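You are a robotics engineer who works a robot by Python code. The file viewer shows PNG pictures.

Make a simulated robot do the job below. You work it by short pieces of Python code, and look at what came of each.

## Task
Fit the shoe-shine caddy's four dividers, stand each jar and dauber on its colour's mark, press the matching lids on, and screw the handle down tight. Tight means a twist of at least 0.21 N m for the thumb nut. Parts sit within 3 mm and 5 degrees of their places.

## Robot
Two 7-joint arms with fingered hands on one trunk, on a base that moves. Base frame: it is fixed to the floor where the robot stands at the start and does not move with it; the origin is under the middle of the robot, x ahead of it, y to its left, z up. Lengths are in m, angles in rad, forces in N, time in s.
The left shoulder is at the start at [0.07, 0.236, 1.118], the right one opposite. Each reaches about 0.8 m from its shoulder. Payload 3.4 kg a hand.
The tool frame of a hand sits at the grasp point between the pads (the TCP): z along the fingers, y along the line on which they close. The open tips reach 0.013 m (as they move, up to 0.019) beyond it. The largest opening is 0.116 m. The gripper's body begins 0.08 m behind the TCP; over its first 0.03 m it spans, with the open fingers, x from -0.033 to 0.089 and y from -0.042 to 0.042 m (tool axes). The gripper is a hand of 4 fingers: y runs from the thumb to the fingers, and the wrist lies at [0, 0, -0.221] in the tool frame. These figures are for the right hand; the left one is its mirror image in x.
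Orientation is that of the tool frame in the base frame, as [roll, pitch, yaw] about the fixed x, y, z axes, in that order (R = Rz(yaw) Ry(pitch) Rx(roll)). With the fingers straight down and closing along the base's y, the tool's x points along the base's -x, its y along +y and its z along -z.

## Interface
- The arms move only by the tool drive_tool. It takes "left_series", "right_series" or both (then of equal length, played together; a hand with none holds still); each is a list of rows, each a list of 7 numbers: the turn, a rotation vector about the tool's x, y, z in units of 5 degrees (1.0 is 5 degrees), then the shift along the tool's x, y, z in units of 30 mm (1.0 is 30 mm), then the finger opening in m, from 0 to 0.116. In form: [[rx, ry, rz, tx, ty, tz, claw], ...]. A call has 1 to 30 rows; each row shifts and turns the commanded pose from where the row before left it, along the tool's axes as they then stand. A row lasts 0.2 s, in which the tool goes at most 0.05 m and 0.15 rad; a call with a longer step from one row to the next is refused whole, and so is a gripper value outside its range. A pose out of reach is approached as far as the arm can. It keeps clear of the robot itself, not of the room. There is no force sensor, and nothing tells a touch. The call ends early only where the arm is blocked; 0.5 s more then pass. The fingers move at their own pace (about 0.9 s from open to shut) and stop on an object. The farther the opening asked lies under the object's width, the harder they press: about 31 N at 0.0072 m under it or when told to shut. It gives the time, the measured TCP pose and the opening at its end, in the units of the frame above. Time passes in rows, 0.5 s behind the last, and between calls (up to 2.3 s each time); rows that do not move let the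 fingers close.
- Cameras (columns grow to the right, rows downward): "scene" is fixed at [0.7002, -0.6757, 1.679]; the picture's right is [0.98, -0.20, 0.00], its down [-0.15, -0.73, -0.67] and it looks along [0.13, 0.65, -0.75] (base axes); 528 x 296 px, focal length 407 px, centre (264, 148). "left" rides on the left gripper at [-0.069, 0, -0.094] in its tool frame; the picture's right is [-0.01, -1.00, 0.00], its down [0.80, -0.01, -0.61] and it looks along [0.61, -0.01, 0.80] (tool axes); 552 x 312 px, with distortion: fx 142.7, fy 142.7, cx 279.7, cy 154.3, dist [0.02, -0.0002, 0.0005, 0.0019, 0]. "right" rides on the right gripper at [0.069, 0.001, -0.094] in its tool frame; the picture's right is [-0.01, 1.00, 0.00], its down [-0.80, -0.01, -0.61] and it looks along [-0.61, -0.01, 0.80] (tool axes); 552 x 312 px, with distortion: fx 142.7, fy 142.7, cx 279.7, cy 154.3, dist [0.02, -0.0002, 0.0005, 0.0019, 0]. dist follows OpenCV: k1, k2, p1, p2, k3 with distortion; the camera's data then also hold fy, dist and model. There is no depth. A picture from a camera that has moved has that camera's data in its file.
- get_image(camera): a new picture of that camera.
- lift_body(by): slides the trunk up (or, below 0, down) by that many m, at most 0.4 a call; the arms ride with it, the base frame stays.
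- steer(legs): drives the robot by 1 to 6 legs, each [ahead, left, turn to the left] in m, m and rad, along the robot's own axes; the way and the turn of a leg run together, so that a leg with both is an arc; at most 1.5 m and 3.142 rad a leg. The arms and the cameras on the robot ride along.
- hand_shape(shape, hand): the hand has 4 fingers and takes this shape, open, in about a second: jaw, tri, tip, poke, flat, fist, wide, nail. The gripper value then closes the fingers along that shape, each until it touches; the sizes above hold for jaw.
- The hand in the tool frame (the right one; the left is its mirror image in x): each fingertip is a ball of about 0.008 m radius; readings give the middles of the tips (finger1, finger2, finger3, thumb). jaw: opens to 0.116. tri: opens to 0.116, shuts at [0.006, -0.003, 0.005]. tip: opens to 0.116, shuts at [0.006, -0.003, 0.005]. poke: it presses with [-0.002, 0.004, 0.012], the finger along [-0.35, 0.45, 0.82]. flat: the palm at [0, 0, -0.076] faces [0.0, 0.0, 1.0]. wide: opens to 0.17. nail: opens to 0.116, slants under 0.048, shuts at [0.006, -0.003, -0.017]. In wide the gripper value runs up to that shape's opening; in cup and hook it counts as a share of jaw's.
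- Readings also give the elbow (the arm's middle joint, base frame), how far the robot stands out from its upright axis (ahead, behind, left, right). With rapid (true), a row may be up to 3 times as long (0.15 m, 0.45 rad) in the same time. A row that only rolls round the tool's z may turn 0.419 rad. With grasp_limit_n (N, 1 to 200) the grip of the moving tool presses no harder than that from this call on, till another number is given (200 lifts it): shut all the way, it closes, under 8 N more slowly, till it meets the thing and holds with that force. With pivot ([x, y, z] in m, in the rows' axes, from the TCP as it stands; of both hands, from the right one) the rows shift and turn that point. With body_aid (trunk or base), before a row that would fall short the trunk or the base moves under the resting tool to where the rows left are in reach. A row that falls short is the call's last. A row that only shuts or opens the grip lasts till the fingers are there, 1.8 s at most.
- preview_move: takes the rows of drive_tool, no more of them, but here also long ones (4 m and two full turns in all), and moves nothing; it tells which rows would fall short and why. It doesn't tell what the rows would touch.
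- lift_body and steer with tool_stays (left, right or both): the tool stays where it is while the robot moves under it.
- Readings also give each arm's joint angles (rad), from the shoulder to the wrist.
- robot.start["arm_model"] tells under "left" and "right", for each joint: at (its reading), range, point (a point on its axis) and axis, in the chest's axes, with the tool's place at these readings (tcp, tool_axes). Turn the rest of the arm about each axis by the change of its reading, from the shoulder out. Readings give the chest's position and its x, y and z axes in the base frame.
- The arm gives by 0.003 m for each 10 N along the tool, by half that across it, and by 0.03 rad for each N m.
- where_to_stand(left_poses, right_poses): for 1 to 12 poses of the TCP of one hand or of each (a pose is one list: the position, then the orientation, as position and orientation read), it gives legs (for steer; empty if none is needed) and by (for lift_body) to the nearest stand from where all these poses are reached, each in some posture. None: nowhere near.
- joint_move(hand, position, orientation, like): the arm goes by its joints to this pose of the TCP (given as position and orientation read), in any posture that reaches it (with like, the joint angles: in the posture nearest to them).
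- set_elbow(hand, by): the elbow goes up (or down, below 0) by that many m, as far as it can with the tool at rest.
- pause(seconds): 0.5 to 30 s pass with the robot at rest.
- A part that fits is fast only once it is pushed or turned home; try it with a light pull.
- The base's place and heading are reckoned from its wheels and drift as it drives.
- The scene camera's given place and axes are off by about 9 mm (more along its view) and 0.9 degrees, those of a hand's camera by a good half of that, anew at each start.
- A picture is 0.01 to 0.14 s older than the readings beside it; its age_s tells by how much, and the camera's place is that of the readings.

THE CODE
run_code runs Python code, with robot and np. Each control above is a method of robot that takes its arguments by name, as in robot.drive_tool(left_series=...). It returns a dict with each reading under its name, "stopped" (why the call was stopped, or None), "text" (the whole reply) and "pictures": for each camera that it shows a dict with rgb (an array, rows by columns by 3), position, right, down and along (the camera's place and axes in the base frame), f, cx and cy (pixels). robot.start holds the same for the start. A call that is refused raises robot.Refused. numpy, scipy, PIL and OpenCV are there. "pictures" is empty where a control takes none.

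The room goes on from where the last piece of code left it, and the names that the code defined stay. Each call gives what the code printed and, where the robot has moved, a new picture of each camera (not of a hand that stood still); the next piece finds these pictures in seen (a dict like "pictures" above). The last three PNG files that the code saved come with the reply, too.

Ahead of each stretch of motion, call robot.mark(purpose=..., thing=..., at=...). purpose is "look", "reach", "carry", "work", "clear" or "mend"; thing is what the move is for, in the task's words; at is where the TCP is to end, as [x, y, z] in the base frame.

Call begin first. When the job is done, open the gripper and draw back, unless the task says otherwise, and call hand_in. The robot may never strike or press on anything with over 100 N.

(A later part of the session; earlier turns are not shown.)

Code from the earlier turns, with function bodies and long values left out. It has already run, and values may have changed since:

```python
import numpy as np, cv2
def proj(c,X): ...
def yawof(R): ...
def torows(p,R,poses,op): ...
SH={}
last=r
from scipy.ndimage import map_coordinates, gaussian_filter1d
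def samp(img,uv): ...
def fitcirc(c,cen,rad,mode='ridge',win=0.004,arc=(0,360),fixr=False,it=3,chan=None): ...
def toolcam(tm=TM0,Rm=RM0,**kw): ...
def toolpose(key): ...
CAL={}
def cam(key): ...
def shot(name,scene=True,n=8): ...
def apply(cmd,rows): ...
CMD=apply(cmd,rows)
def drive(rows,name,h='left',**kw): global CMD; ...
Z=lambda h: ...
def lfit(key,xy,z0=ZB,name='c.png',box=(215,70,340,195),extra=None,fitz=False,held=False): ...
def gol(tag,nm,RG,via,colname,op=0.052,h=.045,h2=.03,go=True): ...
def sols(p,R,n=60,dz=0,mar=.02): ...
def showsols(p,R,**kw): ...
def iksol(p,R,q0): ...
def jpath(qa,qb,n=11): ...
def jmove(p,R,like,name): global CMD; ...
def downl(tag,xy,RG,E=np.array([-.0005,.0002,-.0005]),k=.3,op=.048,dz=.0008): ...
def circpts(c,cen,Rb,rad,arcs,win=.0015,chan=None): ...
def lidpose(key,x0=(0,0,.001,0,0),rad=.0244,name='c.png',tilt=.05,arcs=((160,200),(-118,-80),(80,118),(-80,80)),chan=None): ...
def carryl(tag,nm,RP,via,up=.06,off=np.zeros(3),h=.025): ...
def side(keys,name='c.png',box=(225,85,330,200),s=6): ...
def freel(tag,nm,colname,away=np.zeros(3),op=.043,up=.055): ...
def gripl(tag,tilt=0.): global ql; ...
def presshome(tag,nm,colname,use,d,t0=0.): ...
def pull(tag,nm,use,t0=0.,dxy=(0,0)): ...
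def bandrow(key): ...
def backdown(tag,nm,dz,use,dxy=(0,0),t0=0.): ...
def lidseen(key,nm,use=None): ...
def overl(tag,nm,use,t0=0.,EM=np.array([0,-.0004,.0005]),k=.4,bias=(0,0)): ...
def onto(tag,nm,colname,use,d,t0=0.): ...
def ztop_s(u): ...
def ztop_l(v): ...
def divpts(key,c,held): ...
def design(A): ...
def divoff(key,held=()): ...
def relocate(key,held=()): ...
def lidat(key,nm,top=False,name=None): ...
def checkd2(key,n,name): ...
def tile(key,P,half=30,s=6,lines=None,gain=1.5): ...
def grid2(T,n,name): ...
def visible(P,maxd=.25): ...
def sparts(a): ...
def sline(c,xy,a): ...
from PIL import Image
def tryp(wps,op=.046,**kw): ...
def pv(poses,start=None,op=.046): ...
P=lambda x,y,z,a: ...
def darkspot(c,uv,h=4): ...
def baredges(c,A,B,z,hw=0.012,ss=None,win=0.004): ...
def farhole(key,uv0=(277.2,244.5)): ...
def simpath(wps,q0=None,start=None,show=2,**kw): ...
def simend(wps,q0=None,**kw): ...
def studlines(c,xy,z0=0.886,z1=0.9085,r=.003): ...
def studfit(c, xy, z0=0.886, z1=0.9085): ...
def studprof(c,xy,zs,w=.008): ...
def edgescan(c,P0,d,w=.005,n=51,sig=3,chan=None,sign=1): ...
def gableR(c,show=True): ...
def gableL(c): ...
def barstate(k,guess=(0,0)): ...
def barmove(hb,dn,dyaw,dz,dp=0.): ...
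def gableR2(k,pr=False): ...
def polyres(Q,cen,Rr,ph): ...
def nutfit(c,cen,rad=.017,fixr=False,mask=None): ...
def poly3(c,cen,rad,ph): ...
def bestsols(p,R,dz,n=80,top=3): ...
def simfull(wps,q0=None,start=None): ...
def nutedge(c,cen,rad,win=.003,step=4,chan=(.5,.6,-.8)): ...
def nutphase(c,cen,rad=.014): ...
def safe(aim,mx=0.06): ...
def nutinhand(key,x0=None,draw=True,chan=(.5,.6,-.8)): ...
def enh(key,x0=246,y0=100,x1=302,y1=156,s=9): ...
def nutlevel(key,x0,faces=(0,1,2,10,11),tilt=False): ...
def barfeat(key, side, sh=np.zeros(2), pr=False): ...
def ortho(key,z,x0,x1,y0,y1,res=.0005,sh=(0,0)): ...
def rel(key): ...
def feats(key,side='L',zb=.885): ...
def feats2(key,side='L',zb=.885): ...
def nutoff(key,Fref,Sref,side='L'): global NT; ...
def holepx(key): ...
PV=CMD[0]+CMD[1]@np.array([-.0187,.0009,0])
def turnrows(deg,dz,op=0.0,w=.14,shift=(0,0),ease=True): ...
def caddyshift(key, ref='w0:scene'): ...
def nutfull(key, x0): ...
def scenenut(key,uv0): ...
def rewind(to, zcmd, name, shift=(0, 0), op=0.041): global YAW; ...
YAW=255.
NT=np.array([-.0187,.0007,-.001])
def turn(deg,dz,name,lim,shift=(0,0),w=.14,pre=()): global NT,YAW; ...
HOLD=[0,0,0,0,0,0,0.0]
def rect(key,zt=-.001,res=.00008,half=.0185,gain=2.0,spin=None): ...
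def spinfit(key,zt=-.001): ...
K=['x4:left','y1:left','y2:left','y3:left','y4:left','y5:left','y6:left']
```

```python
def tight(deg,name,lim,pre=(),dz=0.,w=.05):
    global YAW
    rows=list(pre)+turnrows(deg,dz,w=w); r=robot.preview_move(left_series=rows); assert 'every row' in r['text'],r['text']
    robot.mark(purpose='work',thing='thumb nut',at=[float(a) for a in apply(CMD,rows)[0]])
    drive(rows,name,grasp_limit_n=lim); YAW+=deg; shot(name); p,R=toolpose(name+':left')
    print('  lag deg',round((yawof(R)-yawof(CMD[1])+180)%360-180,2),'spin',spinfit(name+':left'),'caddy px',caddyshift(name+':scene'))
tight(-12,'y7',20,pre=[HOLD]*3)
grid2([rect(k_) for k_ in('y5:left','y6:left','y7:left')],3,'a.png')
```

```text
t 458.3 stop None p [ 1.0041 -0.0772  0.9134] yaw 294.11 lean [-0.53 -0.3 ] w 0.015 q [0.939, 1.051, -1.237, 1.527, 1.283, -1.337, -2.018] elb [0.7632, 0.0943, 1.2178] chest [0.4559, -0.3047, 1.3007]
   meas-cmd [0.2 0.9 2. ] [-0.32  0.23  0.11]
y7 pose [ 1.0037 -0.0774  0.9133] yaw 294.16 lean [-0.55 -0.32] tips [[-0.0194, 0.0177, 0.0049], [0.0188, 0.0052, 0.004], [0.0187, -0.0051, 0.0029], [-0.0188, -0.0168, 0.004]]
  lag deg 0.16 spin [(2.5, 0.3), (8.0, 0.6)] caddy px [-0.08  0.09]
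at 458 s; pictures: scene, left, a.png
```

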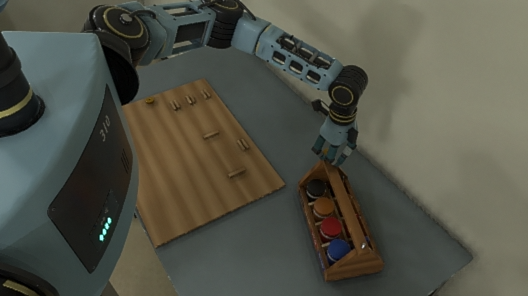

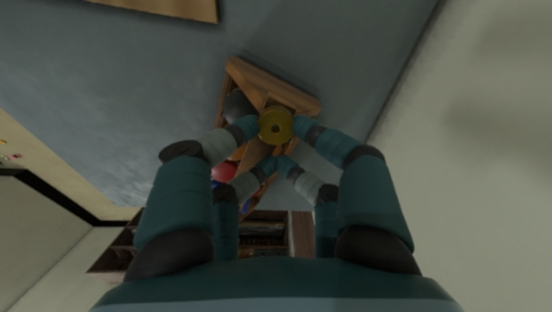

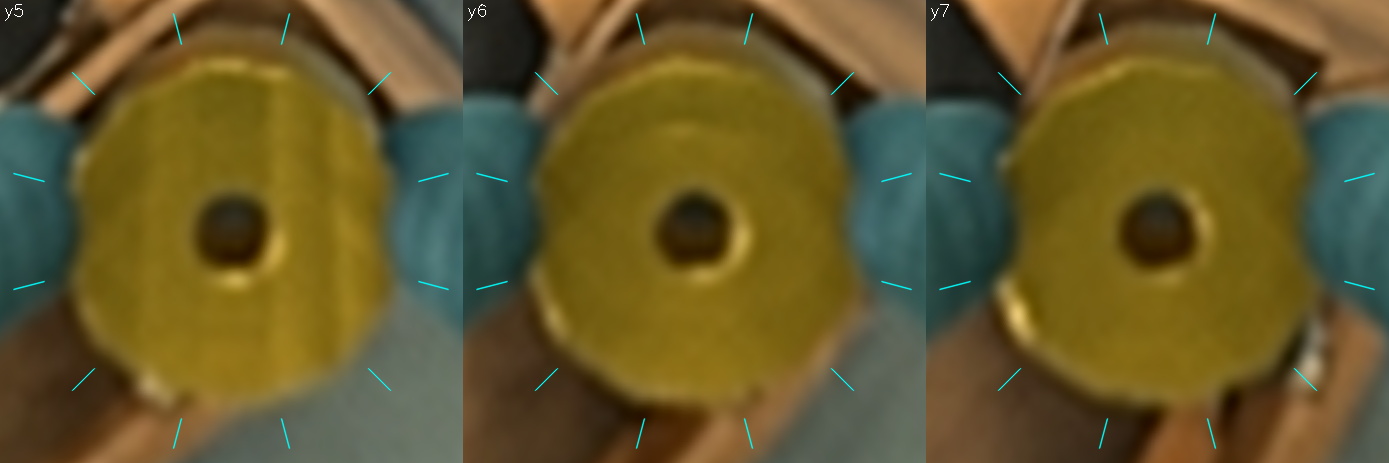

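```python
tight(-23,'y8',6,w=.1)
if np.abs(caddyshift('y8:scene')).max()<.6: tight(-23,'y9',6,w=.1)
grid2([rect(k_) for k_ in('y7:left','y8:left','y9:left')],3,'a.png')
for k_ in('x6:scene','y9:scene'): print(k_,scenenut(k_,(327.8,152.3)))
```

```text
t 460.0 stop None p [ 0.9976 -0.0811  0.9124] yaw 270.85 lean [-0.55 -0.12] w 0.0142 q [0.941, 1.066, -1.253, 1.567, 1.278, -1.335, -2.393] elb [0.7583, 0.0964, 1.2164] chest [0.4553, -0.3036, 1.301]
   meas-cmd [ 0.9 -1.1  1. ] [-0.26  0.28 -0.15]
y8 pose [ 0.997  -0.08    0.9124] yaw 270.84 lean [-0.47 -0.05] tips [[-0.0195, 0.0183, 0.0044], [0.0191, 0.0057, 0.0036], [0.0193, -0.0057, 0.0041], [-0.019, -0.0175, 0.0041]]
  lag deg -0.16 spin [(7.5, 0.84), (9.0, 0.49)] caddy px [-0.08  0.07]
t 461.6 stop None p [ 0.9895 -0.0782  0.9131] yaw 248.27 lean [-0.63  0.06] w 0.0143 q [0.939, 1.096, -1.265, 1.607, 1.281, -1.323, -2.773] elb [0.7577, 0.1, 1.2195] chest [0.4554, -0.305, 1.301]
   meas-cmd [0.1 0.8 1.7] [-0.16  0.43  0.27]
y9 pose [ 0.9895 -0.0774  0.9135] yaw 248.22 lean [-0.59  0.01] tips [[-0.0195, 0.0183, 0.0044], [0.0191, 0.0057, 0.0036], [0.0193, -0.0057, 0.0041], [-0.019, -0.0175, 0.0041]]
  lag deg 0.23 spin [(4.0, 0.74), (6.0, 0.59)] caddy px [-0.08  0.03]
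x6:scene (array([327.93, 152.11]), 148.3)
y9:scene (array([328.15, 152.04]), 148.49)
at 462 s; pictures: scene, left, a.png
```

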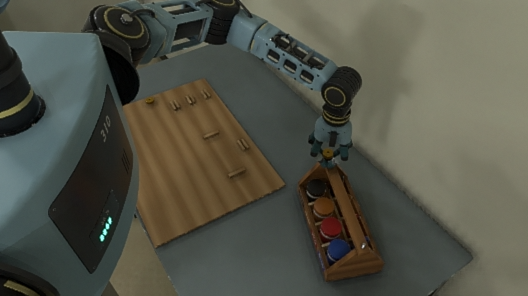

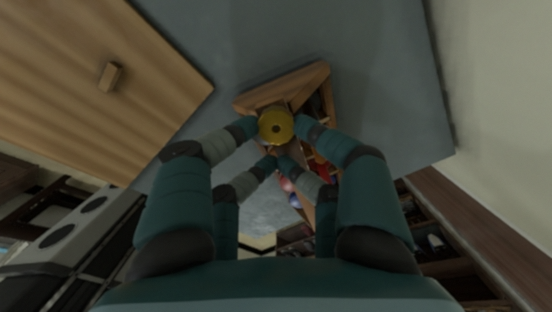

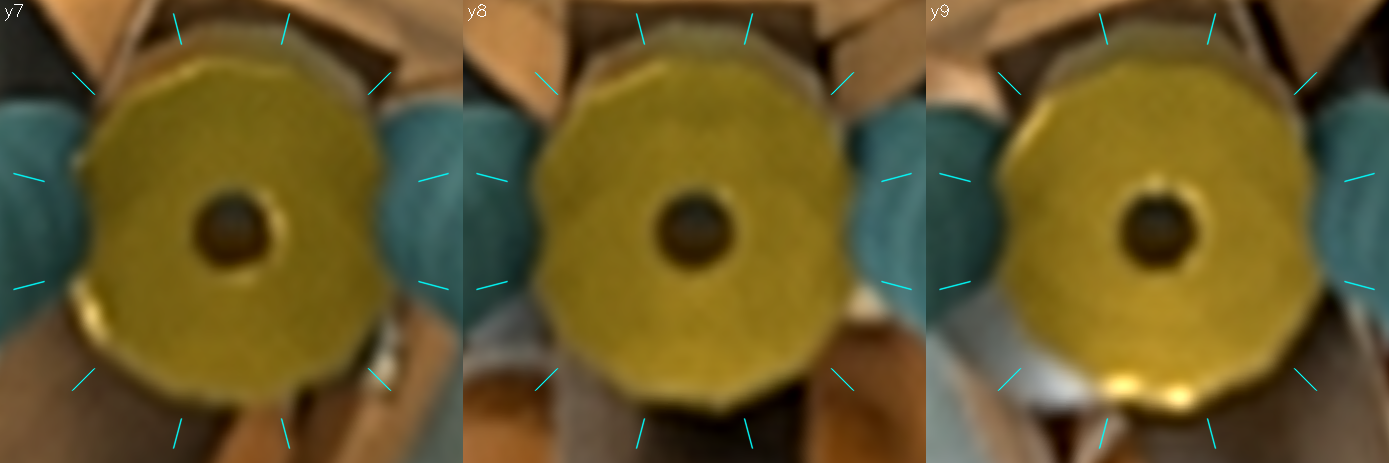

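```python
x=rewind(548,.9122,'z1')
Image.fromarray(np.hstack([enh(k_,236,85,316,165,8)[:640] for k_ in('y1:left','z1:left')])).save('a.png')
def regis(ka,kb,z,box):
    A_=ortho(ka,z,*box,.0003).mean(2); B_=ortho(kb,z,*box,.0003).mean(2); W=np.eye(2,3,dtype=np.float32)
    cc,W=cv2.findTransformECC(A_,B_,W,cv2.MOTION_TRANSLATION,(3,100,1e-6),None,3); return np.array([W[0,2],-W[1,2]])*.0003,round(cc,3)
for nm,z_,box in(('gable',.86,(1.012,1.04,-.072,-.05)),('rim',.808,(1.035,1.065,-.135,-.052)),('bar',.885,(1.003,1.012,-.06,-.042))):
    s_,cc=regis('y1:left','z1:left',z_,box); print(nm,np.round(s_*1000,2),cc)
for k_ in('y1:left','z1:left'):
    c=cam(k_); h=fitcirc(c,[.9954,-.0605,.914],.003,mode='edge',win=.002,chan=[1,1,0]); print(k_,np.round(h[0]*1000,2),round(h[1]*1000,2),np.round(rel(k_)*1000,2))
```

```text
t 467.5 stop None p [ 0.977  -0.0655  0.9155] yaw 188.06 lean [-0.13  0.07] w 0.0413 q [0.716, 1.124, -1.0, 1.676, 1.206, -1.388, 2.44] elb [0.7358, 0.1103, 1.2063] chest [0.4558, -0.3043, 1.2999]
   meas-cmd [-0.1 -0.6  3.3] [-0.21  0.23  0.06]
z1 pose [ 0.9775 -0.065   0.9159] yaw 188.04 lean [-0.05  0.15] tips [[-0.0187, 0.0292, 0.0054], [0.0184, 0.027, 0.0049], [0.0193, -0.0284, 0.0038], [-0.0179, -0.0285, 0.0052]]
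z1:left nut [-18.8   1.    3.6] spin 0.7 res 0.1 31
  hole [-19.79   1.04   1.8 ] nut top [ 0.996  -0.0613  0.9123] caddy px [-0.07  0.04]
gable [ 0.74 -0.92] 0.986
rim [ 0.69 -0.86] 0.994
bar [ 1.   -1.03] 0.943
y1:left by dividers [-1.  -0.5] [24, 4]
y1:left [995.39 -60.47 914.  ] 3.18 [0.96 0.5 ]
z1:left by dividers [-1.8  0.2] [24, 4]
z1:left [996.89 -61.19 914.  ] 3.09 [ 1.82 -0.2 ]
at 467 s; pictures: scene, left, a.png
```

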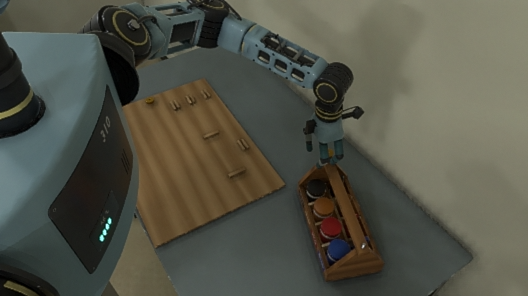

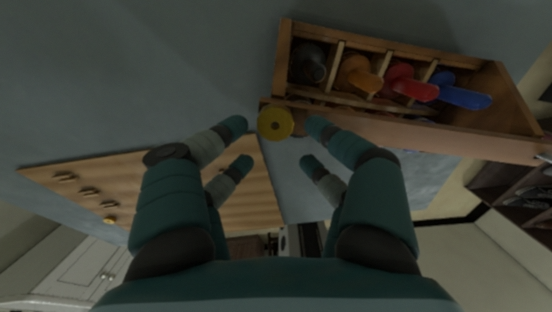

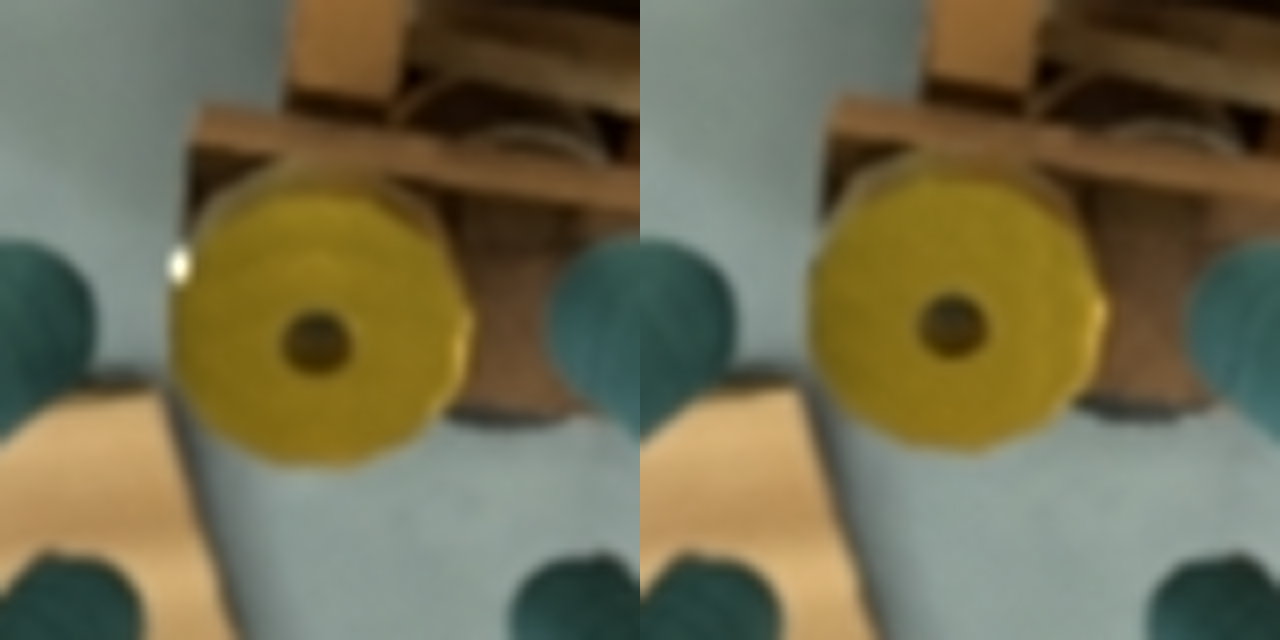

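```python
robot.mark(purpose='work',thing='thumb nut',at=[0.977,-0.065,0.913])
drive(torows(*CMD,[(CMD[0]+Z(-.0014),CMD[1]),(CMD[0]+Z(-.0028),CMD[1])],[.036,.03])+[HOLD]*4,'z2',grasp_limit_n=6); shot('z2',scene=False); nutlevel('z2:left',NT); print(spinfit('z2:left'))
tight(-45,'z3',6,pre=[HOLD],w=.12)
grid2([rect(k_) for k_ in('z1:left','z2:left','z3:left')],3,'a.png')
```

```text
t 469.6 stop None p [ 0.9755 -0.0652  0.9131] yaw 188.06 lean [-0.14  0.19] w 0.0233 q [0.71, 1.121, -1.004, 1.674, 1.201, -1.381, 2.443] elb [0.7345, 0.1107, 1.2045] chest [0.4556, -0.304, 1.2999]
   meas-cmd [-1.6 -0.3  3.7] [-0.09  0.24  0.06]
z2 pose [ 0.9759 -0.0647  0.9134] yaw 188.04 lean [-0.07  0.21] tips [[-0.0195, 0.0197, 0.0044], [0.0199, 0.0116, 0.0021], [0.0194, -0.0121, 0.0021], [-0.0172, -0.0193, 0.0042]]
z2:left nut [-19.6   1.    0.8] spin 4.9 res 0.1 35
[(6.5, 0.73), (7.0, 0.52)]
t 472.1 stop None p [ 0.979  -0.0495  0.9123] yaw 143.12 lean [ 0.35 -0.01] w 0.0229 q [0.723, 1.155, -1.026, 1.656, 1.23, -1.347, 1.62] elb [0.7332, 0.1138, 1.2099] chest [0.4553, -0.3039, 1.3]
   meas-cmd [-1.   1.3  2.9] [-0.14 -0.08  0.13]
z3 pose [ 0.9799 -0.0496  0.9127] yaw 143.05 lean [0.22 0.02] tips [[-0.0186, 0.0205, 0.0052], [0.0199, 0.0116, 0.0021], [0.0194, -0.0121, 0.0021], [-0.0189, -0.0191, 0.0039]]
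  lag deg 0.05 spin [(3.5, 0.48), (1.5, 1.0)] caddy px [-0.08  0.01]
at 472 s; pictures: scene, left, a.png
```

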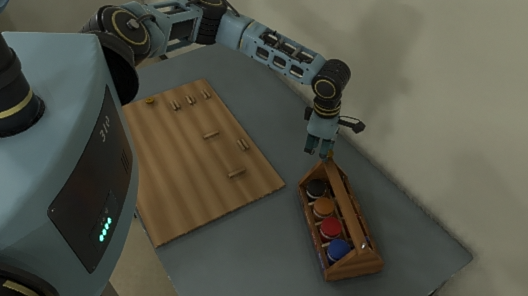

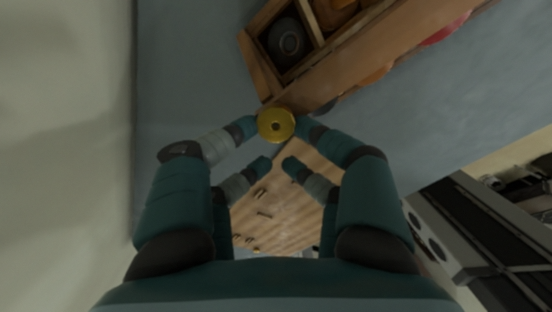

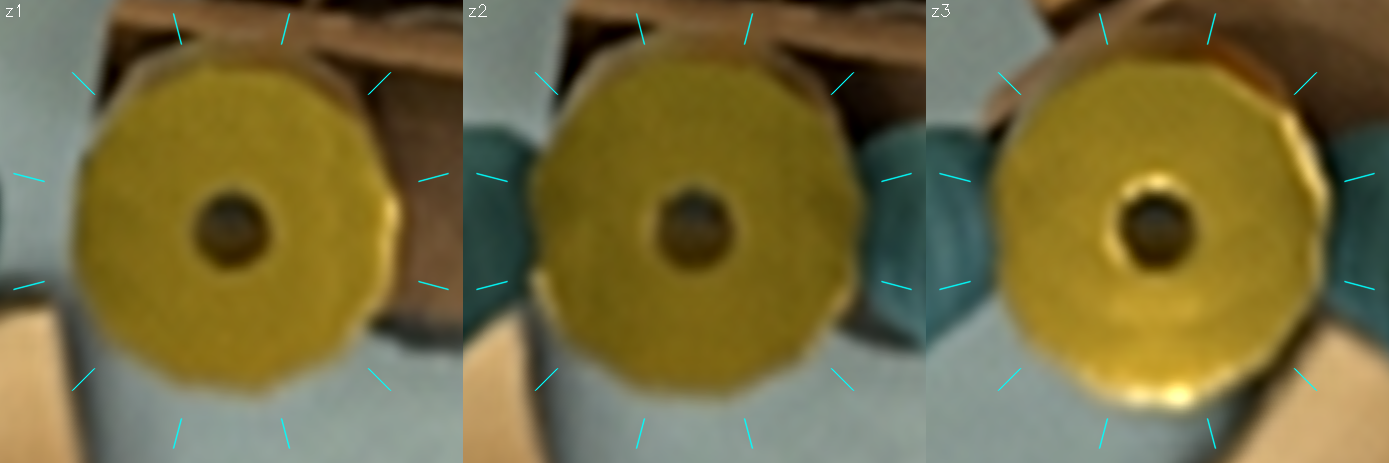

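```python
tight(-45,'z4',6,w=.13,dz=-.0002)
grid2([rect(k_) for k_ in('z2:left','z3:left','z4:left')],3,'a.png')
```

```text
t 474.2 stop None p [ 0.9921 -0.0413  0.9133] yaw 98.03 lean [-0.1  -0.36] w 0.0226 q [0.792, 1.147, -1.091, 1.583, 1.271, -1.328, 0.782] elb [0.7363, 0.1145, 1.214] chest [0.4556, -0.3043, 1.2995]
   meas-cmd [0.1 1.7 4.1] [-0.26  0.38  0.03]
z4 pose [ 0.9924 -0.0409  0.9127] yaw 98.02 lean [-0.09 -0.37] tips [[-0.0186, 0.0205, 0.0052], [0.0199, 0.0116, 0.0021], [0.0194, -0.0121, 0.0021], [-0.0179, -0.018, 0.0039]]
  lag deg 0.02 spin [(6.5, 0.82), (5.0, 0.5)] caddy px [-0.09  0.11]
at 474 s; pictures: scene, left, a.png
```

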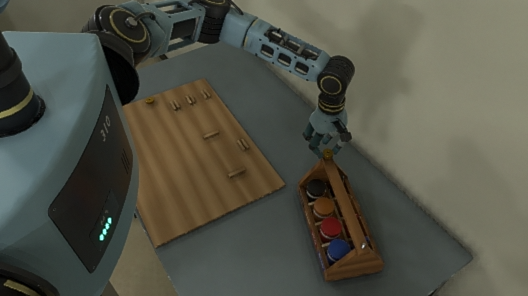

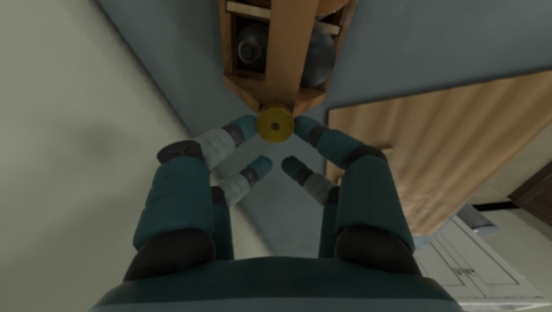

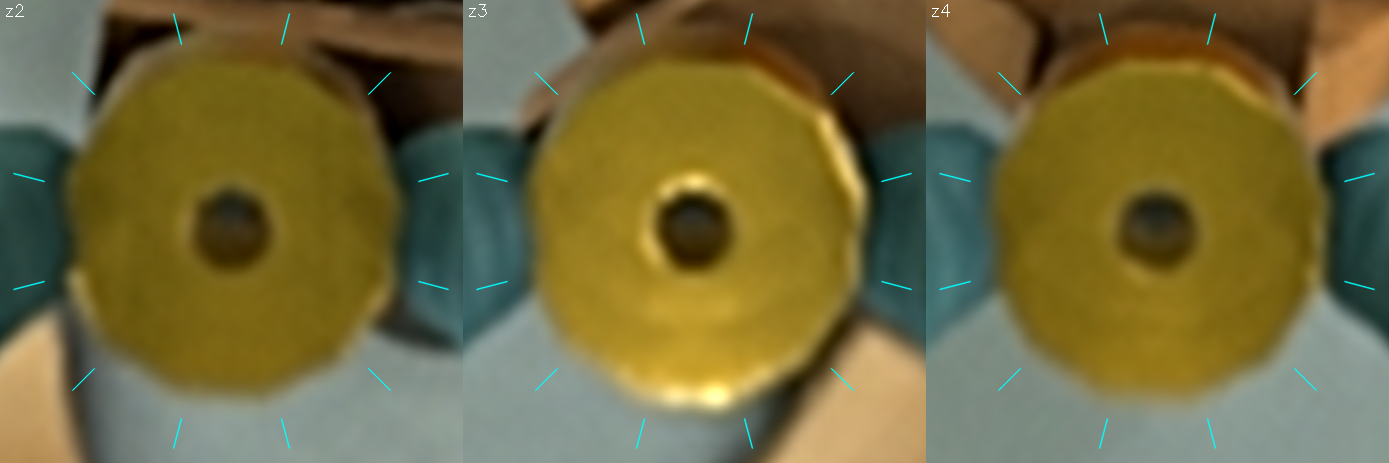

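```python
tight(-75,'z5',6,w=.13,dz=0.)
grid2([rect(k_) for k_ in('z3:left','z4:left','z5:left')],3,'a.png')
```

```text
t 476.9 stop None p [ 1.0134 -0.0527  0.9127] yaw 23.09 lean [-0.15 -0.53] w 0.0226 q [0.86, 1.072, -1.124, 1.487, 1.272, -1.349, -0.552] elb [0.7544, 0.0984, 1.2075] chest [0.4563, -0.3048, 1.3006]
   meas-cmd [1.  0.5 3.5] [-0.24  0.12  0.09]
z5 pose [ 1.0135 -0.0524  0.9129] yaw 23.12 lean [-0.16 -0.56] tips [[-0.0186, 0.0205, 0.0052], [0.0199, 0.0116, 0.0021], [0.0194, -0.0121, 0.0021], [-0.0179, -0.018, 0.0039]]
  lag deg 0.12 spin [(6.5, 0.98), (-13.0, 0.2)] caddy px [-0.17  0.08]
at 477 s; pictures: scene, left, a.png
```

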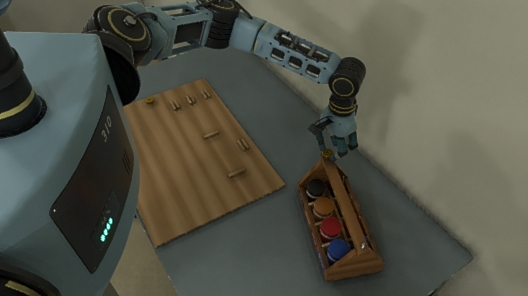

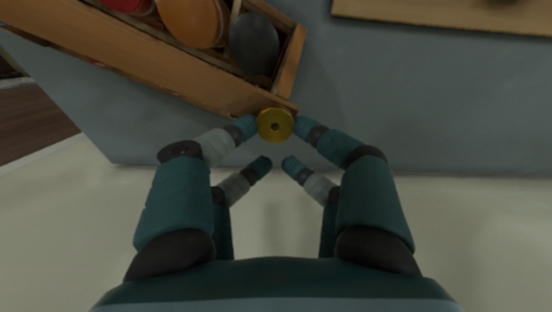

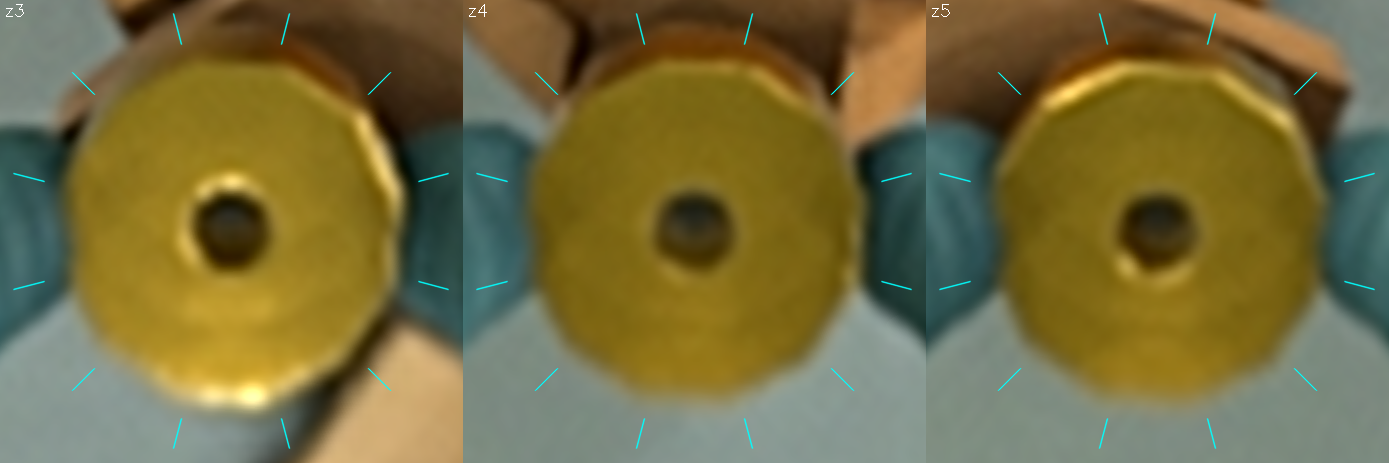

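```python
tight(-75,'z6',6,w=.13,dz=0.)
grid2([rect(k_) for k_ in('z4:left','z5:left','z6:left')],3,'a.png')
```

```text
t 479.7 stop None p [ 1.0089 -0.076   0.9141] yaw 308.20 lean [-0.31 -0.31] w 0.0226 q [0.922, 1.044, -1.208, 1.511, 1.274, -1.344, -1.789] elb [0.7637, 0.0933, 1.2102] chest [0.4555, -0.3054, 1.3017]
   meas-cmd [ 1.2 -0.5  4.9] [-0.26  0.01  0.21]
z6 pose [ 1.0085 -0.0759  0.9141] yaw 308.20 lean [-0.3  -0.36] tips [[-0.0186, 0.0205, 0.0052], [0.0199, 0.0116, 0.0021], [0.0194, -0.0121, 0.0021], [-0.0179, -0.018, 0.0039]]
  lag deg 0.2 spin [(4.0, 1.14), (-1.5, 0.26)] caddy px [-0.09  0.06]
at 480 s; pictures: scene, left, a.png
```

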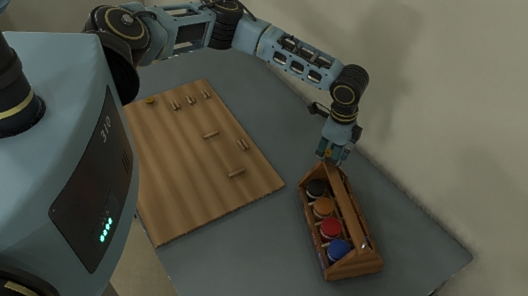

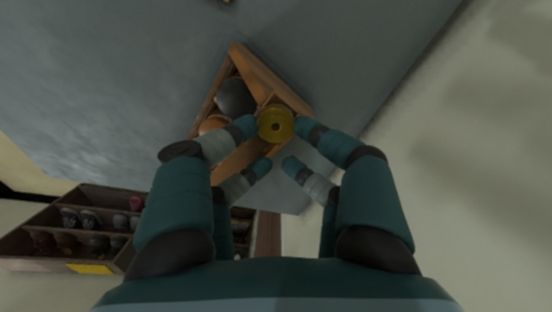

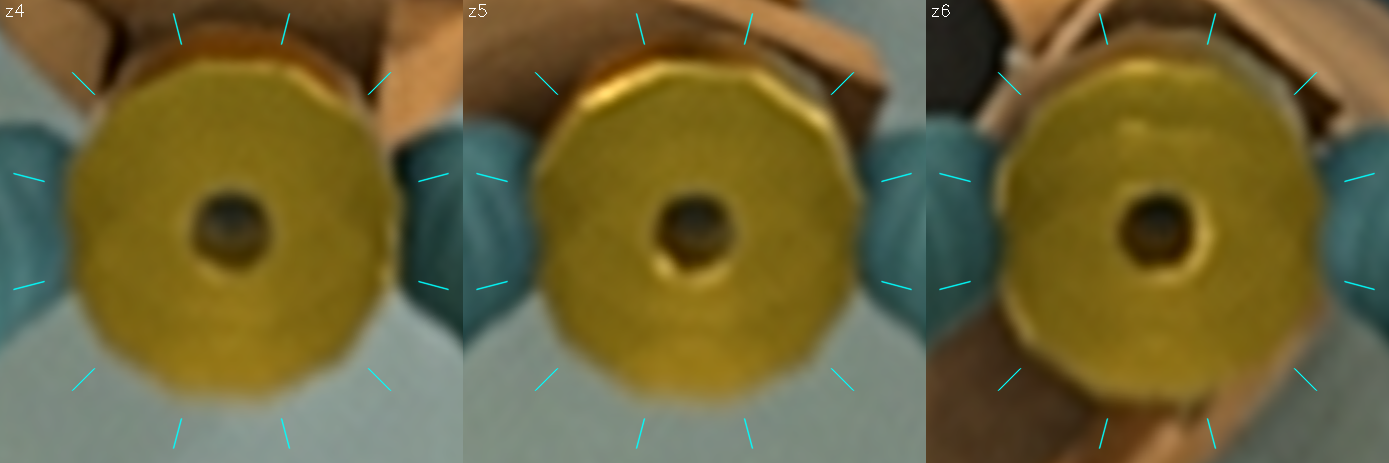

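```python
import re,ast
def aimpos(n=6):
    tips=np.array(last['left_fingertips']); out=[]
    for i in range(n):
        d=np.array([1,1,1])*(i/n)*.001; r=robot.preview_move(left_series=[[0,0,0,*[float(a) for a in CMD[1].T@d/.03],0.0]])
        W=np.array(ast.literal_eval(re.search(r'\[\[.*\]\]',r['text']).group(0))); out.append((W-d-tips@CMD[1].T).mean(0))
    return np.mean(out,0)
ap_=aimpos(); print(ap_,CMD[0],np.round((ap_-CMD[0])*1000,1),last['left_position'])
```

```text
[ 1.0074 -0.0739  0.9126] [ 1.0077 -0.0755  0.9092] [-0.4  1.6  3.4] [1.0089, -0.076, 0.9141]
at 480 s; pictures: scene
```

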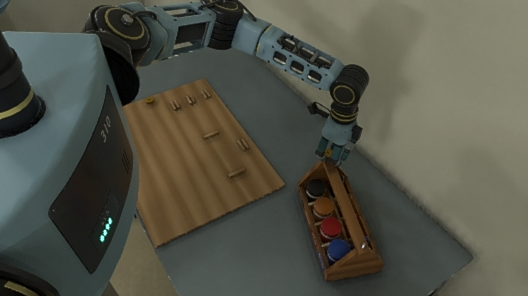

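```python
dA=ap_-CMD[0]; CMD=(ap_,CMD[1]); PV=PV+dA
def dheight(ka,kb,boxes):
    S=[]
    for z_,box in boxes:
        try: s_,cc=regis(ka,kb,z_,box); S.append(s_); print('  reg',np.round(s_*1000,2),cc)
        except Exception as e: print('  fail')
    s_=np.median(S,axis=0); H=[fitcirc(cam(k_),[*PV[:2],.913],.003,mode='edge',win=.0025,chan=[1,1,0],it=5)[0] for k_ in(ka,kb)]; c=cam(kb); v=H[1]-c['position']; u=v[:2]/np.linalg.norm(v[:2]); dd=H[1][:2]-H[0][:2]-s_
    print(ka,kb,'nut dz mm',round((dd@u)/(np.linalg.norm(v[:2])/-v[2])*1000,2),'across',round(float(np.cross(np.r_[u,0],np.r_[dd,0])[2])*1000,2))
dheight('y6:left','z6:left',[(.81,(.925,.95,-.075,-.045)),(.8305,(.935,.965,-.115,-.075)),(.85,(.95,.97,-.072,-.048))])
dheight('x3:left','z4:left',[(.81,(.925,.95,-.075,-.045)),(.81,(1.04,1.065,-.13,-.06)),(.8305,(.935,.975,-.125,-.075))])
dheight('y3:left','z3:left',[(.81,(1.04,1.065,-.13,-.05)),(.806,(1.02,1.06,-.135,-.118))])
dheight('x4:left','z5:left',[(.81,(.925,.95,-.075,-.045)),(.8305,(.935,.985,-.125,-.075))])
for k_ in('x3:scene','x4:scene','y4:scene','z4:scene'): print(k_,scenenut(k_,(327.9,152.3)))
```

```text
reg [-0.09  0.05] 0.97
  reg [-0.48 -0.29] 0.924
  reg [-0.1  -0.02] 0.983
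y6:left z6:left nut dz mm -0.88 across 0.14
  reg [-0.35 -0.03] 0.96
  reg [ 1.63 -0.45] 0.683
  reg [3.23 1.46] 0.788
x3:left z4:left nut dz mm -0.21 across 1.17
  reg [0.62 0.57] 0.956
  reg [1.14 0.18] 0.994
y3:left z3:left nut dz mm -1.0 across 0.39
  reg [0.55 0.38] 0.964
  reg [-4.1   1.12] 0.709
x4:left z5:left nut dz mm 1.45 across -0.61
x3:scene (array([327.83, 152.01]), 148.28)
x4:scene (array([327.83, 152.02]), 148.37)
y4:scene (array([328.01, 152.1 ]), 148.31)
z4:scene (array([328.16, 152.4 ]), 148.65)
at 480 s; pictures: none, as the robot has not moved
```

```python
tight(-55,'z7',6,w=.13,dz=-.0004)
grid2([rect(k_) for k_ in('z5:left','z6:left','z7:left')],3,'a.png')
```

```text
t 481.8 stop None p [ 0.9893 -0.0803  0.913 ] yaw 253.26 lean [-0.48 -0.09] w 0.0228 q [0.963, 1.094, -1.295, 1.6, 1.293, -1.314, -2.684] elb [0.7571, 0.0986, 1.2184] chest [0.4562, -0.3061, 1.2988]
   meas-cmd [-1.2 -2.4  0.8] [-0.3   0.27  0.26]
z7 pose [ 0.9895 -0.0793  0.913 ] yaw 253.23 lean [-0.43 -0.09] tips [[-0.0191, 0.0189, 0.0046], [0.0199, 0.0116, 0.0021], [0.0194, -0.0121, 0.0021], [-0.0174, -0.0202, 0.0031]]
  lag deg 0.23 spin [(5.5, 0.62), (1.5, 0.45)] caddy px [-0.08  0.06]
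at 482 s; pictures: scene, left, a.png
```

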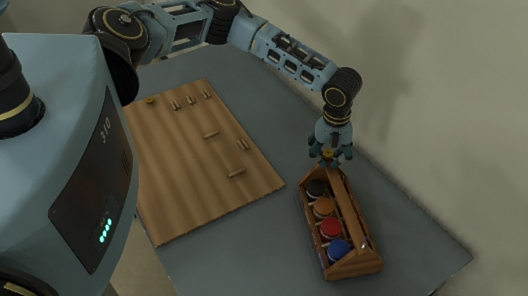

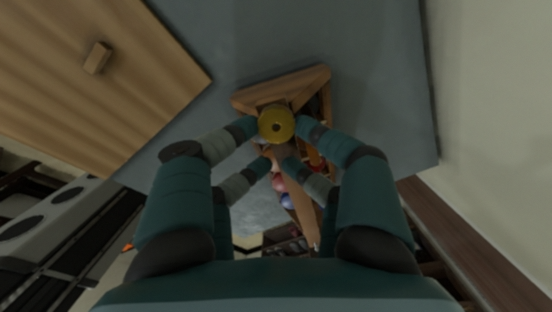

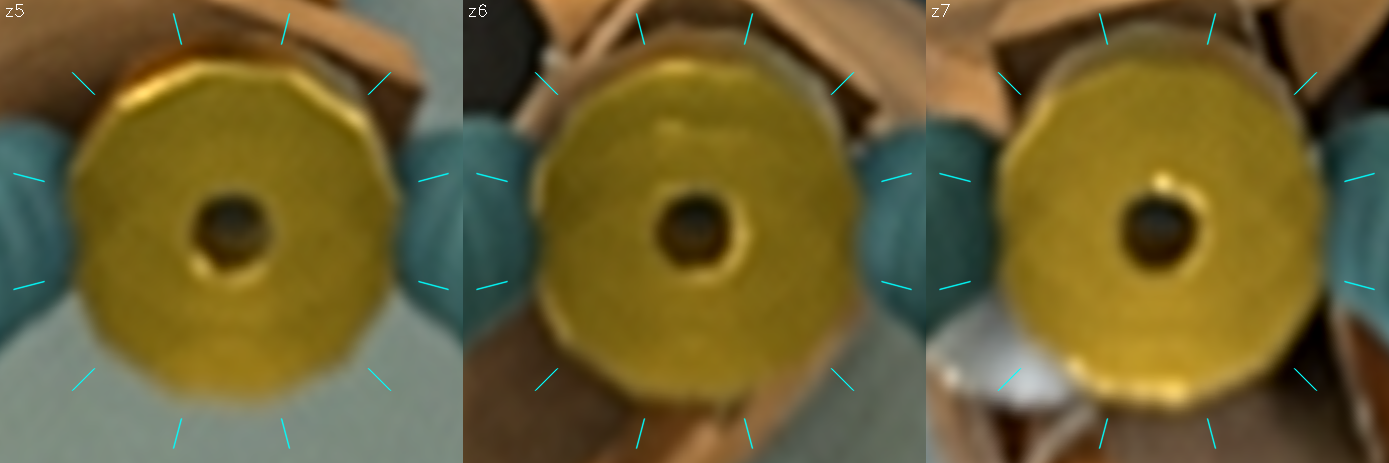

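```python
x=rewind(548,.9118,'aa1')
ap_=aimpos(); dA=ap_-CMD[0]; print('aim diff',np.round(dA*1000,1))
dheight('z1:left','aa1:left',[(.86,(1.012,1.04,-.072,-.05)),(.808,(1.035,1.065,-.135,-.052))])
Image.fromarray(np.hstack([enh(k_,236,85,316,165,8)[:640] for k_ in('z1:left','aa1:left')])).save('a.png')
```

```text
t 488.0 stop None p [ 0.9762 -0.0645  0.9118] yaw 188.06 lean [0.16 0.11] w 0.0398 q [0.686, 1.117, -0.979, 1.669, 1.194, -1.375, 2.431] elb [0.7345, 0.1092, 1.1976] chest [0.4546, -0.3039, 1.3008]
   meas-cmd [-0.5 -1.3  0. ] [-0.17 -0.06  0.06]
aa1 pose [ 0.9765 -0.0642  0.9123] yaw 188.09 lean [0.18 0.04] tips [[-0.0191, 0.0285, 0.0043], [0.0197, 0.0286, 0.0031], [0.0187, -0.0291, 0.0048], [-0.0195, -0.028, 0.0049]]
aa1:left nut [-18.9   0.2   0.3] spin 1.9 res 0.05 33
  hole [-18.13   0.28   1.8 ] nut top [ 0.9951 -0.0613  0.9121] caddy px [-0.1   0.05]
aim diff [-0.1 -0.7 -0.7]
  reg [-0.88  0.17] 0.993
  reg [-0.83  0.23] 0.995
z1:left aa1:left nut dz mm -0.17 across 0.16
at 488 s; pictures: scene, left, a.png
```

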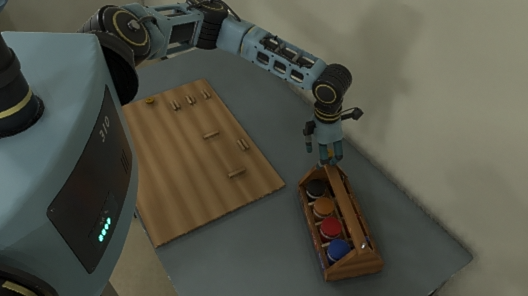

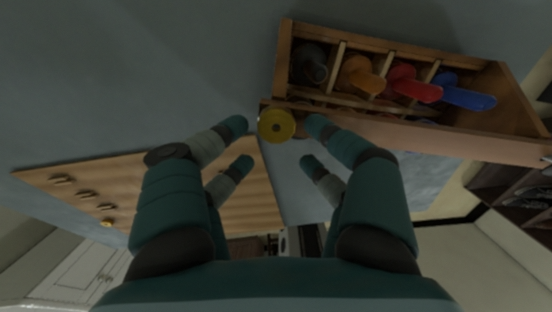

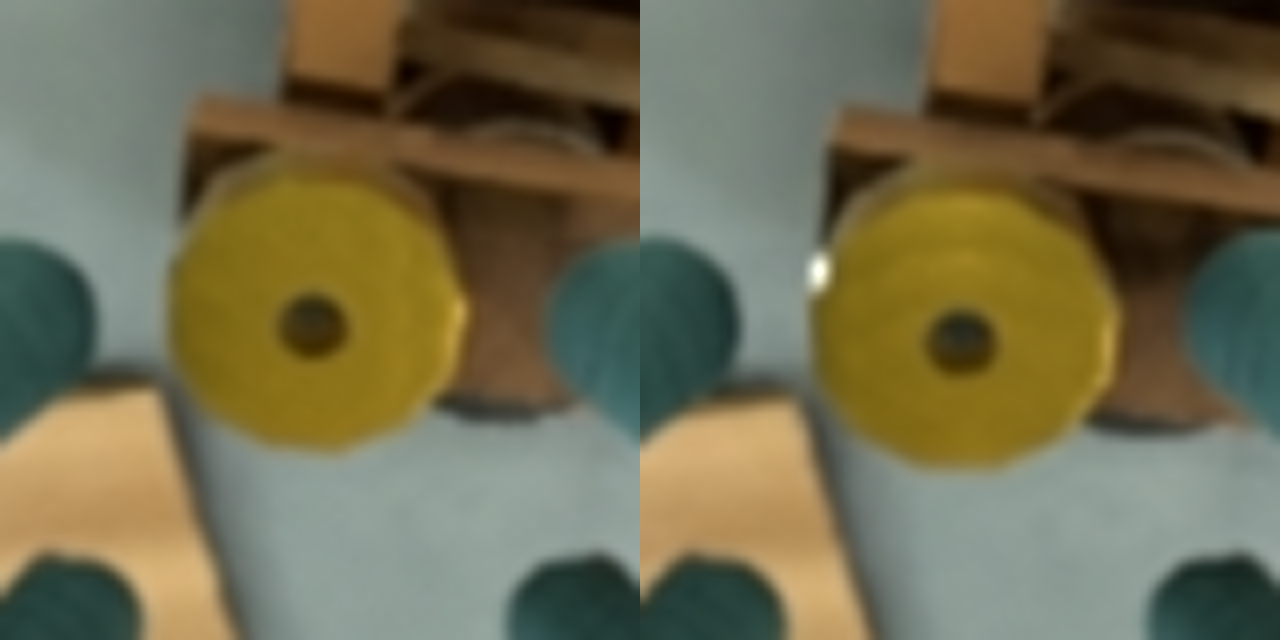

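```python
CMD=(ap_,CMD[1]); PV=CMD[0]+CMD[1]@np.array([-.0190,.0002,0])
robot.mark(purpose='work',thing='thumb nut',at=[0.977,-0.065,0.912])
drive([[0,0,0,0,0,0,.03]]+[HOLD]*4,'aa2',grasp_limit_n=6); shot('aa2',scene=False); print(spinfit('aa2:left'))
tight(-75,'aa3',6,pre=[HOLD],w=.13)
grid2([rect(k_) for k_ in('aa1:left','aa2:left','aa3:left')],3,'a.png')
```

```text
t 489.6 stop None p [ 0.9772 -0.0637  0.9116] yaw 188.06 lean [0.16 0.11] w 0.0222 q [0.686, 1.115, -0.979, 1.665, 1.192, -1.375, 2.431] elb [0.7345, 0.1092, 1.1976] chest [0.4547, -0.3047, 1.3001]
   meas-cmd [0.5 0.2 0.5] [-0.17 -0.06  0.06]
aa2 pose [ 0.9773 -0.0633  0.912 ] yaw 188.04 lean [0.18 0.07] tips [[-0.0187, 0.0187, 0.004], [0.0187, 0.0113, 0.0019], [0.0191, -0.0113, 0.0022], [-0.0185, -0.0193, 0.0035]]
[(1.0, 1.08), (1.0, 0.53)]
t 492.6 stop None p [ 0.9886 -0.0442  0.9113] yaw 112.99 lean [ 0.01 -0.25] w 0.0216 q [0.761, 1.148, -1.059, 1.604, 1.255, -1.335, 1.058] elb [0.7333, 0.1128, 1.2105] chest [0.456, -0.3053, 1.3006]
   meas-cmd [ 0.8 -0.6  0.2] [-0.22  0.29 -0.01]
aa3 pose [ 0.9886 -0.0435  0.912 ] yaw 113.05 lean [-0.06 -0.23] tips [[-0.0187, 0.0187, 0.004], [0.0187, 0.0113, 0.0019], [0.0191, -0.0113, 0.0022], [-0.0185, -0.0193, 0.0035]]
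  lag deg 0.05 spin [(-2.5, 0.78), (-4.5, 0.93)] caddy px [-0.11  0.04]
at 493 s; pictures: scene, left, a.png
```

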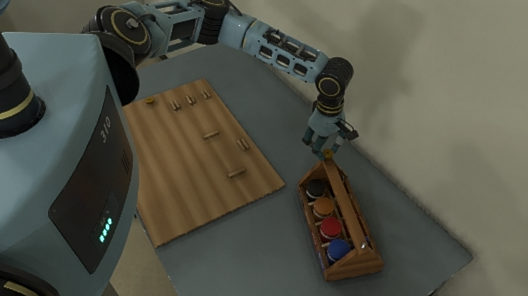

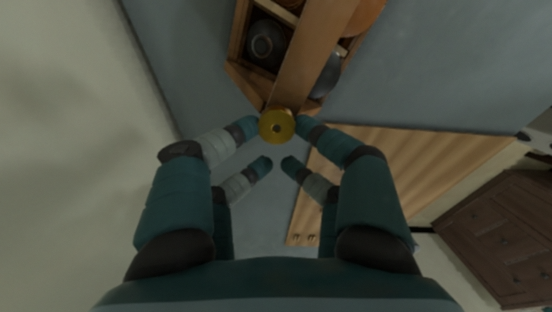

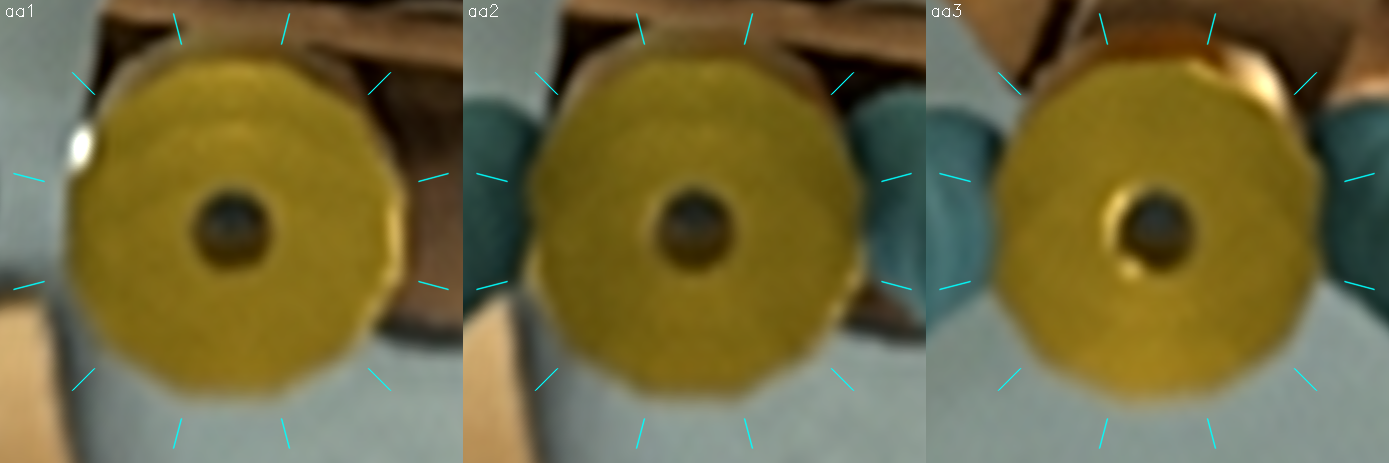

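```python
tight(-75,'aa4',6,w=.13)
grid2([rect(k_) for k_ in('aa2:left','aa3:left','aa4:left')],3,'a.png')
```

```text
t 495.6 stop None p [ 1.0104 -0.0508  0.9125] yaw 38.16 lean [-0.29 -0.56] w 0.0217 q [0.871, 1.084, -1.145, 1.487, 1.286, -1.339, -0.293] elb [0.7526, 0.1008, 1.2092] chest [0.4558, -0.3051, 1.2986]
   meas-cmd [ 0.1 -1.6  1.4] [-0.27  0.34  0.16]
aa4 pose [ 1.0109 -0.0497  0.9116] yaw 38.24 lean [-0.31 -0.61] tips [[-0.0187, 0.0187, 0.004], [0.0187, 0.0113, 0.0019], [0.0191, -0.0113, 0.0022], [-0.0185, -0.0193, 0.0035]]
  lag deg 0.24 spin [(-10.5, 1.03), (-5.0, 0.93)] caddy px [-0.1   0.05]
at 496 s; pictures: scene, left, a.png
```

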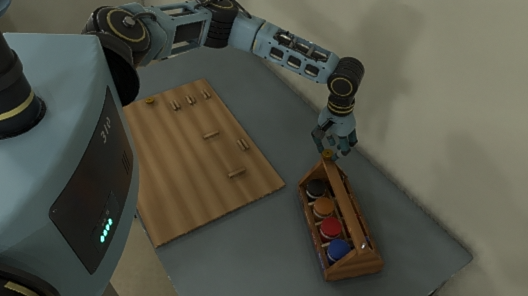

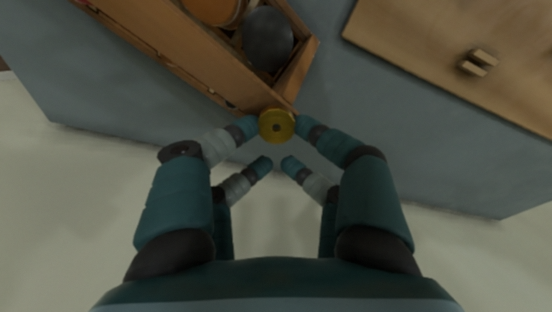

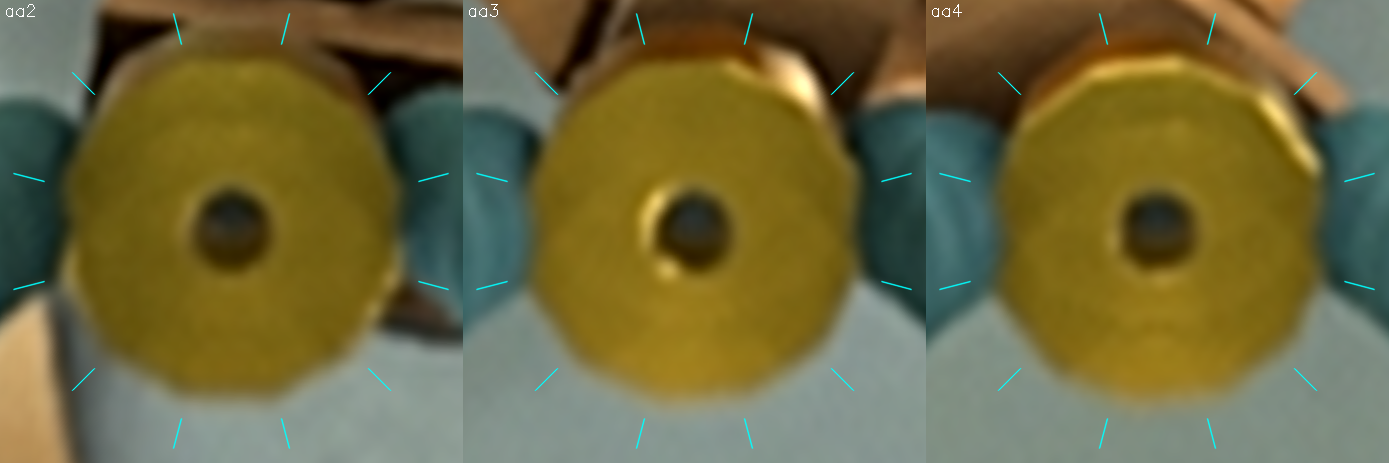

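```python
tight(-45,'aa5',6,w=.13)
grid2([rect(k_) for k_ in('aa3:left','aa4:left','aa5:left')],3,'a.png')
```

```text
t 497.8 stop None p [ 1.0141 -0.063   0.911 ] yaw 353.12 lean [-0.31 -0.63] w 0.0219 q [0.899, 1.049, -1.169, 1.475, 1.279, -1.346, -1.056] elb [0.7622, 0.0928, 1.211] chest [0.456, -0.3054, 1.2986]
   meas-cmd [-0.2  0.2 -0.1] [-0.39  0.14  0.13]
aa5 pose [ 1.0146 -0.063   0.9115] yaw 353.09 lean [-0.31 -0.63] tips [[-0.0187, 0.0187, 0.004], [0.0187, 0.0113, 0.0019], [0.0191, -0.0113, 0.0022], [-0.0179, -0.0181, 0.0032]]
  lag deg 0.09 spin [(-5.5, 1.0), (-2.5, 0.7)] caddy px [-0.09  0.05]
at 498 s; pictures: scene, left, a.png
```

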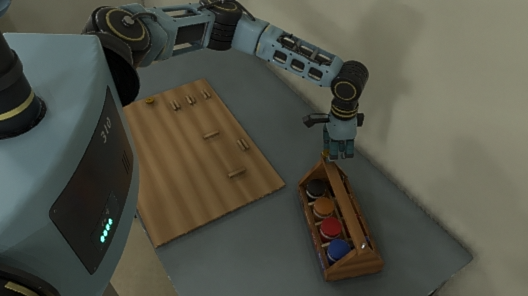

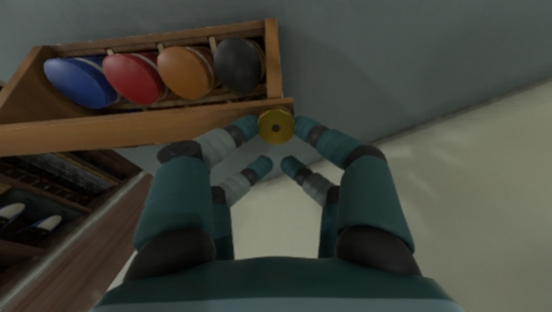

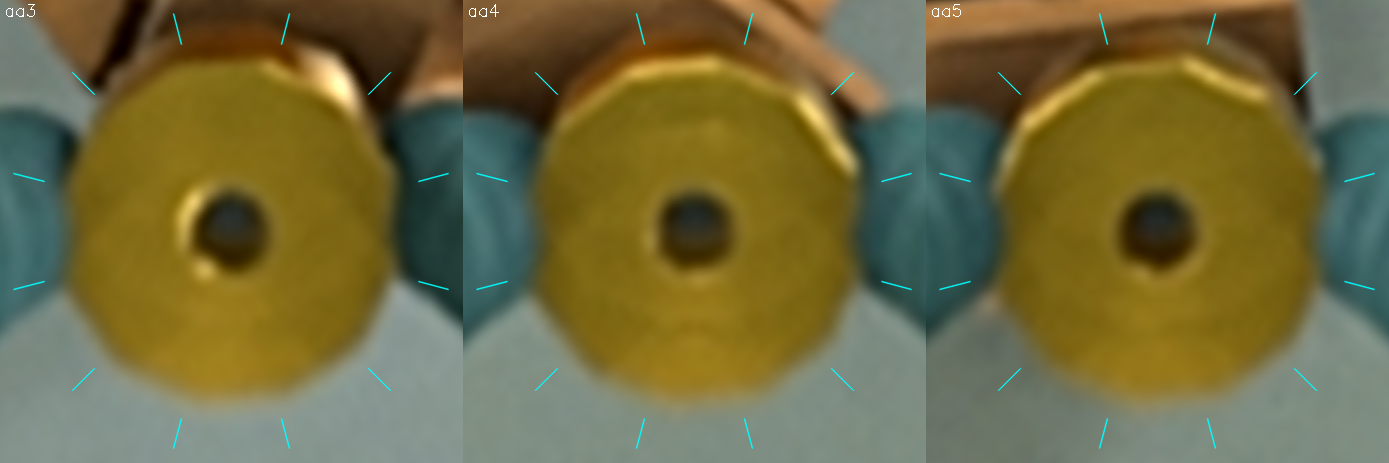

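```python
tight(-45,'aa6',6,w=.13)
grid2([rect(k_) for k_ in('aa4:left','aa5:left','aa6:left')],3,'a.png')
Image.fromarray(np.clip(np.asarray(SH['aa5:left']['rgb'],float)[0:170,0:330]*1.8,0,255).astype(np.uint8)).resize((1650,850),Image.BICUBIC).save('l.png')
```

```text
t 499.8 stop None p [ 1.0092 -0.0755  0.9112] yaw 308.20 lean [-0.6  -0.03] w 0.0219 q [0.939, 1.042, -1.232, 1.504, 1.281, -1.34, -1.785] elb [0.7644, 0.0883, 1.2115] chest [0.4569, -0.3047, 1.3004]
   meas-cmd [1.9 0.4 0.1] [0.02 0.31 0.21]
aa6 pose [ 1.0089 -0.0749  0.9113] yaw 308.18 lean [-0.53 -0.02] tips [[-0.0185, 0.0203, 0.0043], [0.0187, 0.0113, 0.0019], [0.0191, -0.0113, 0.0022], [-0.0179, -0.0181, 0.0032]]
  lag deg 0.18 spin [(-8.5, 0.79), (14.0, 0.56)] caddy px [-0.08  0.05]
at 500 s; pictures: scene, left, a.png, l.png
```

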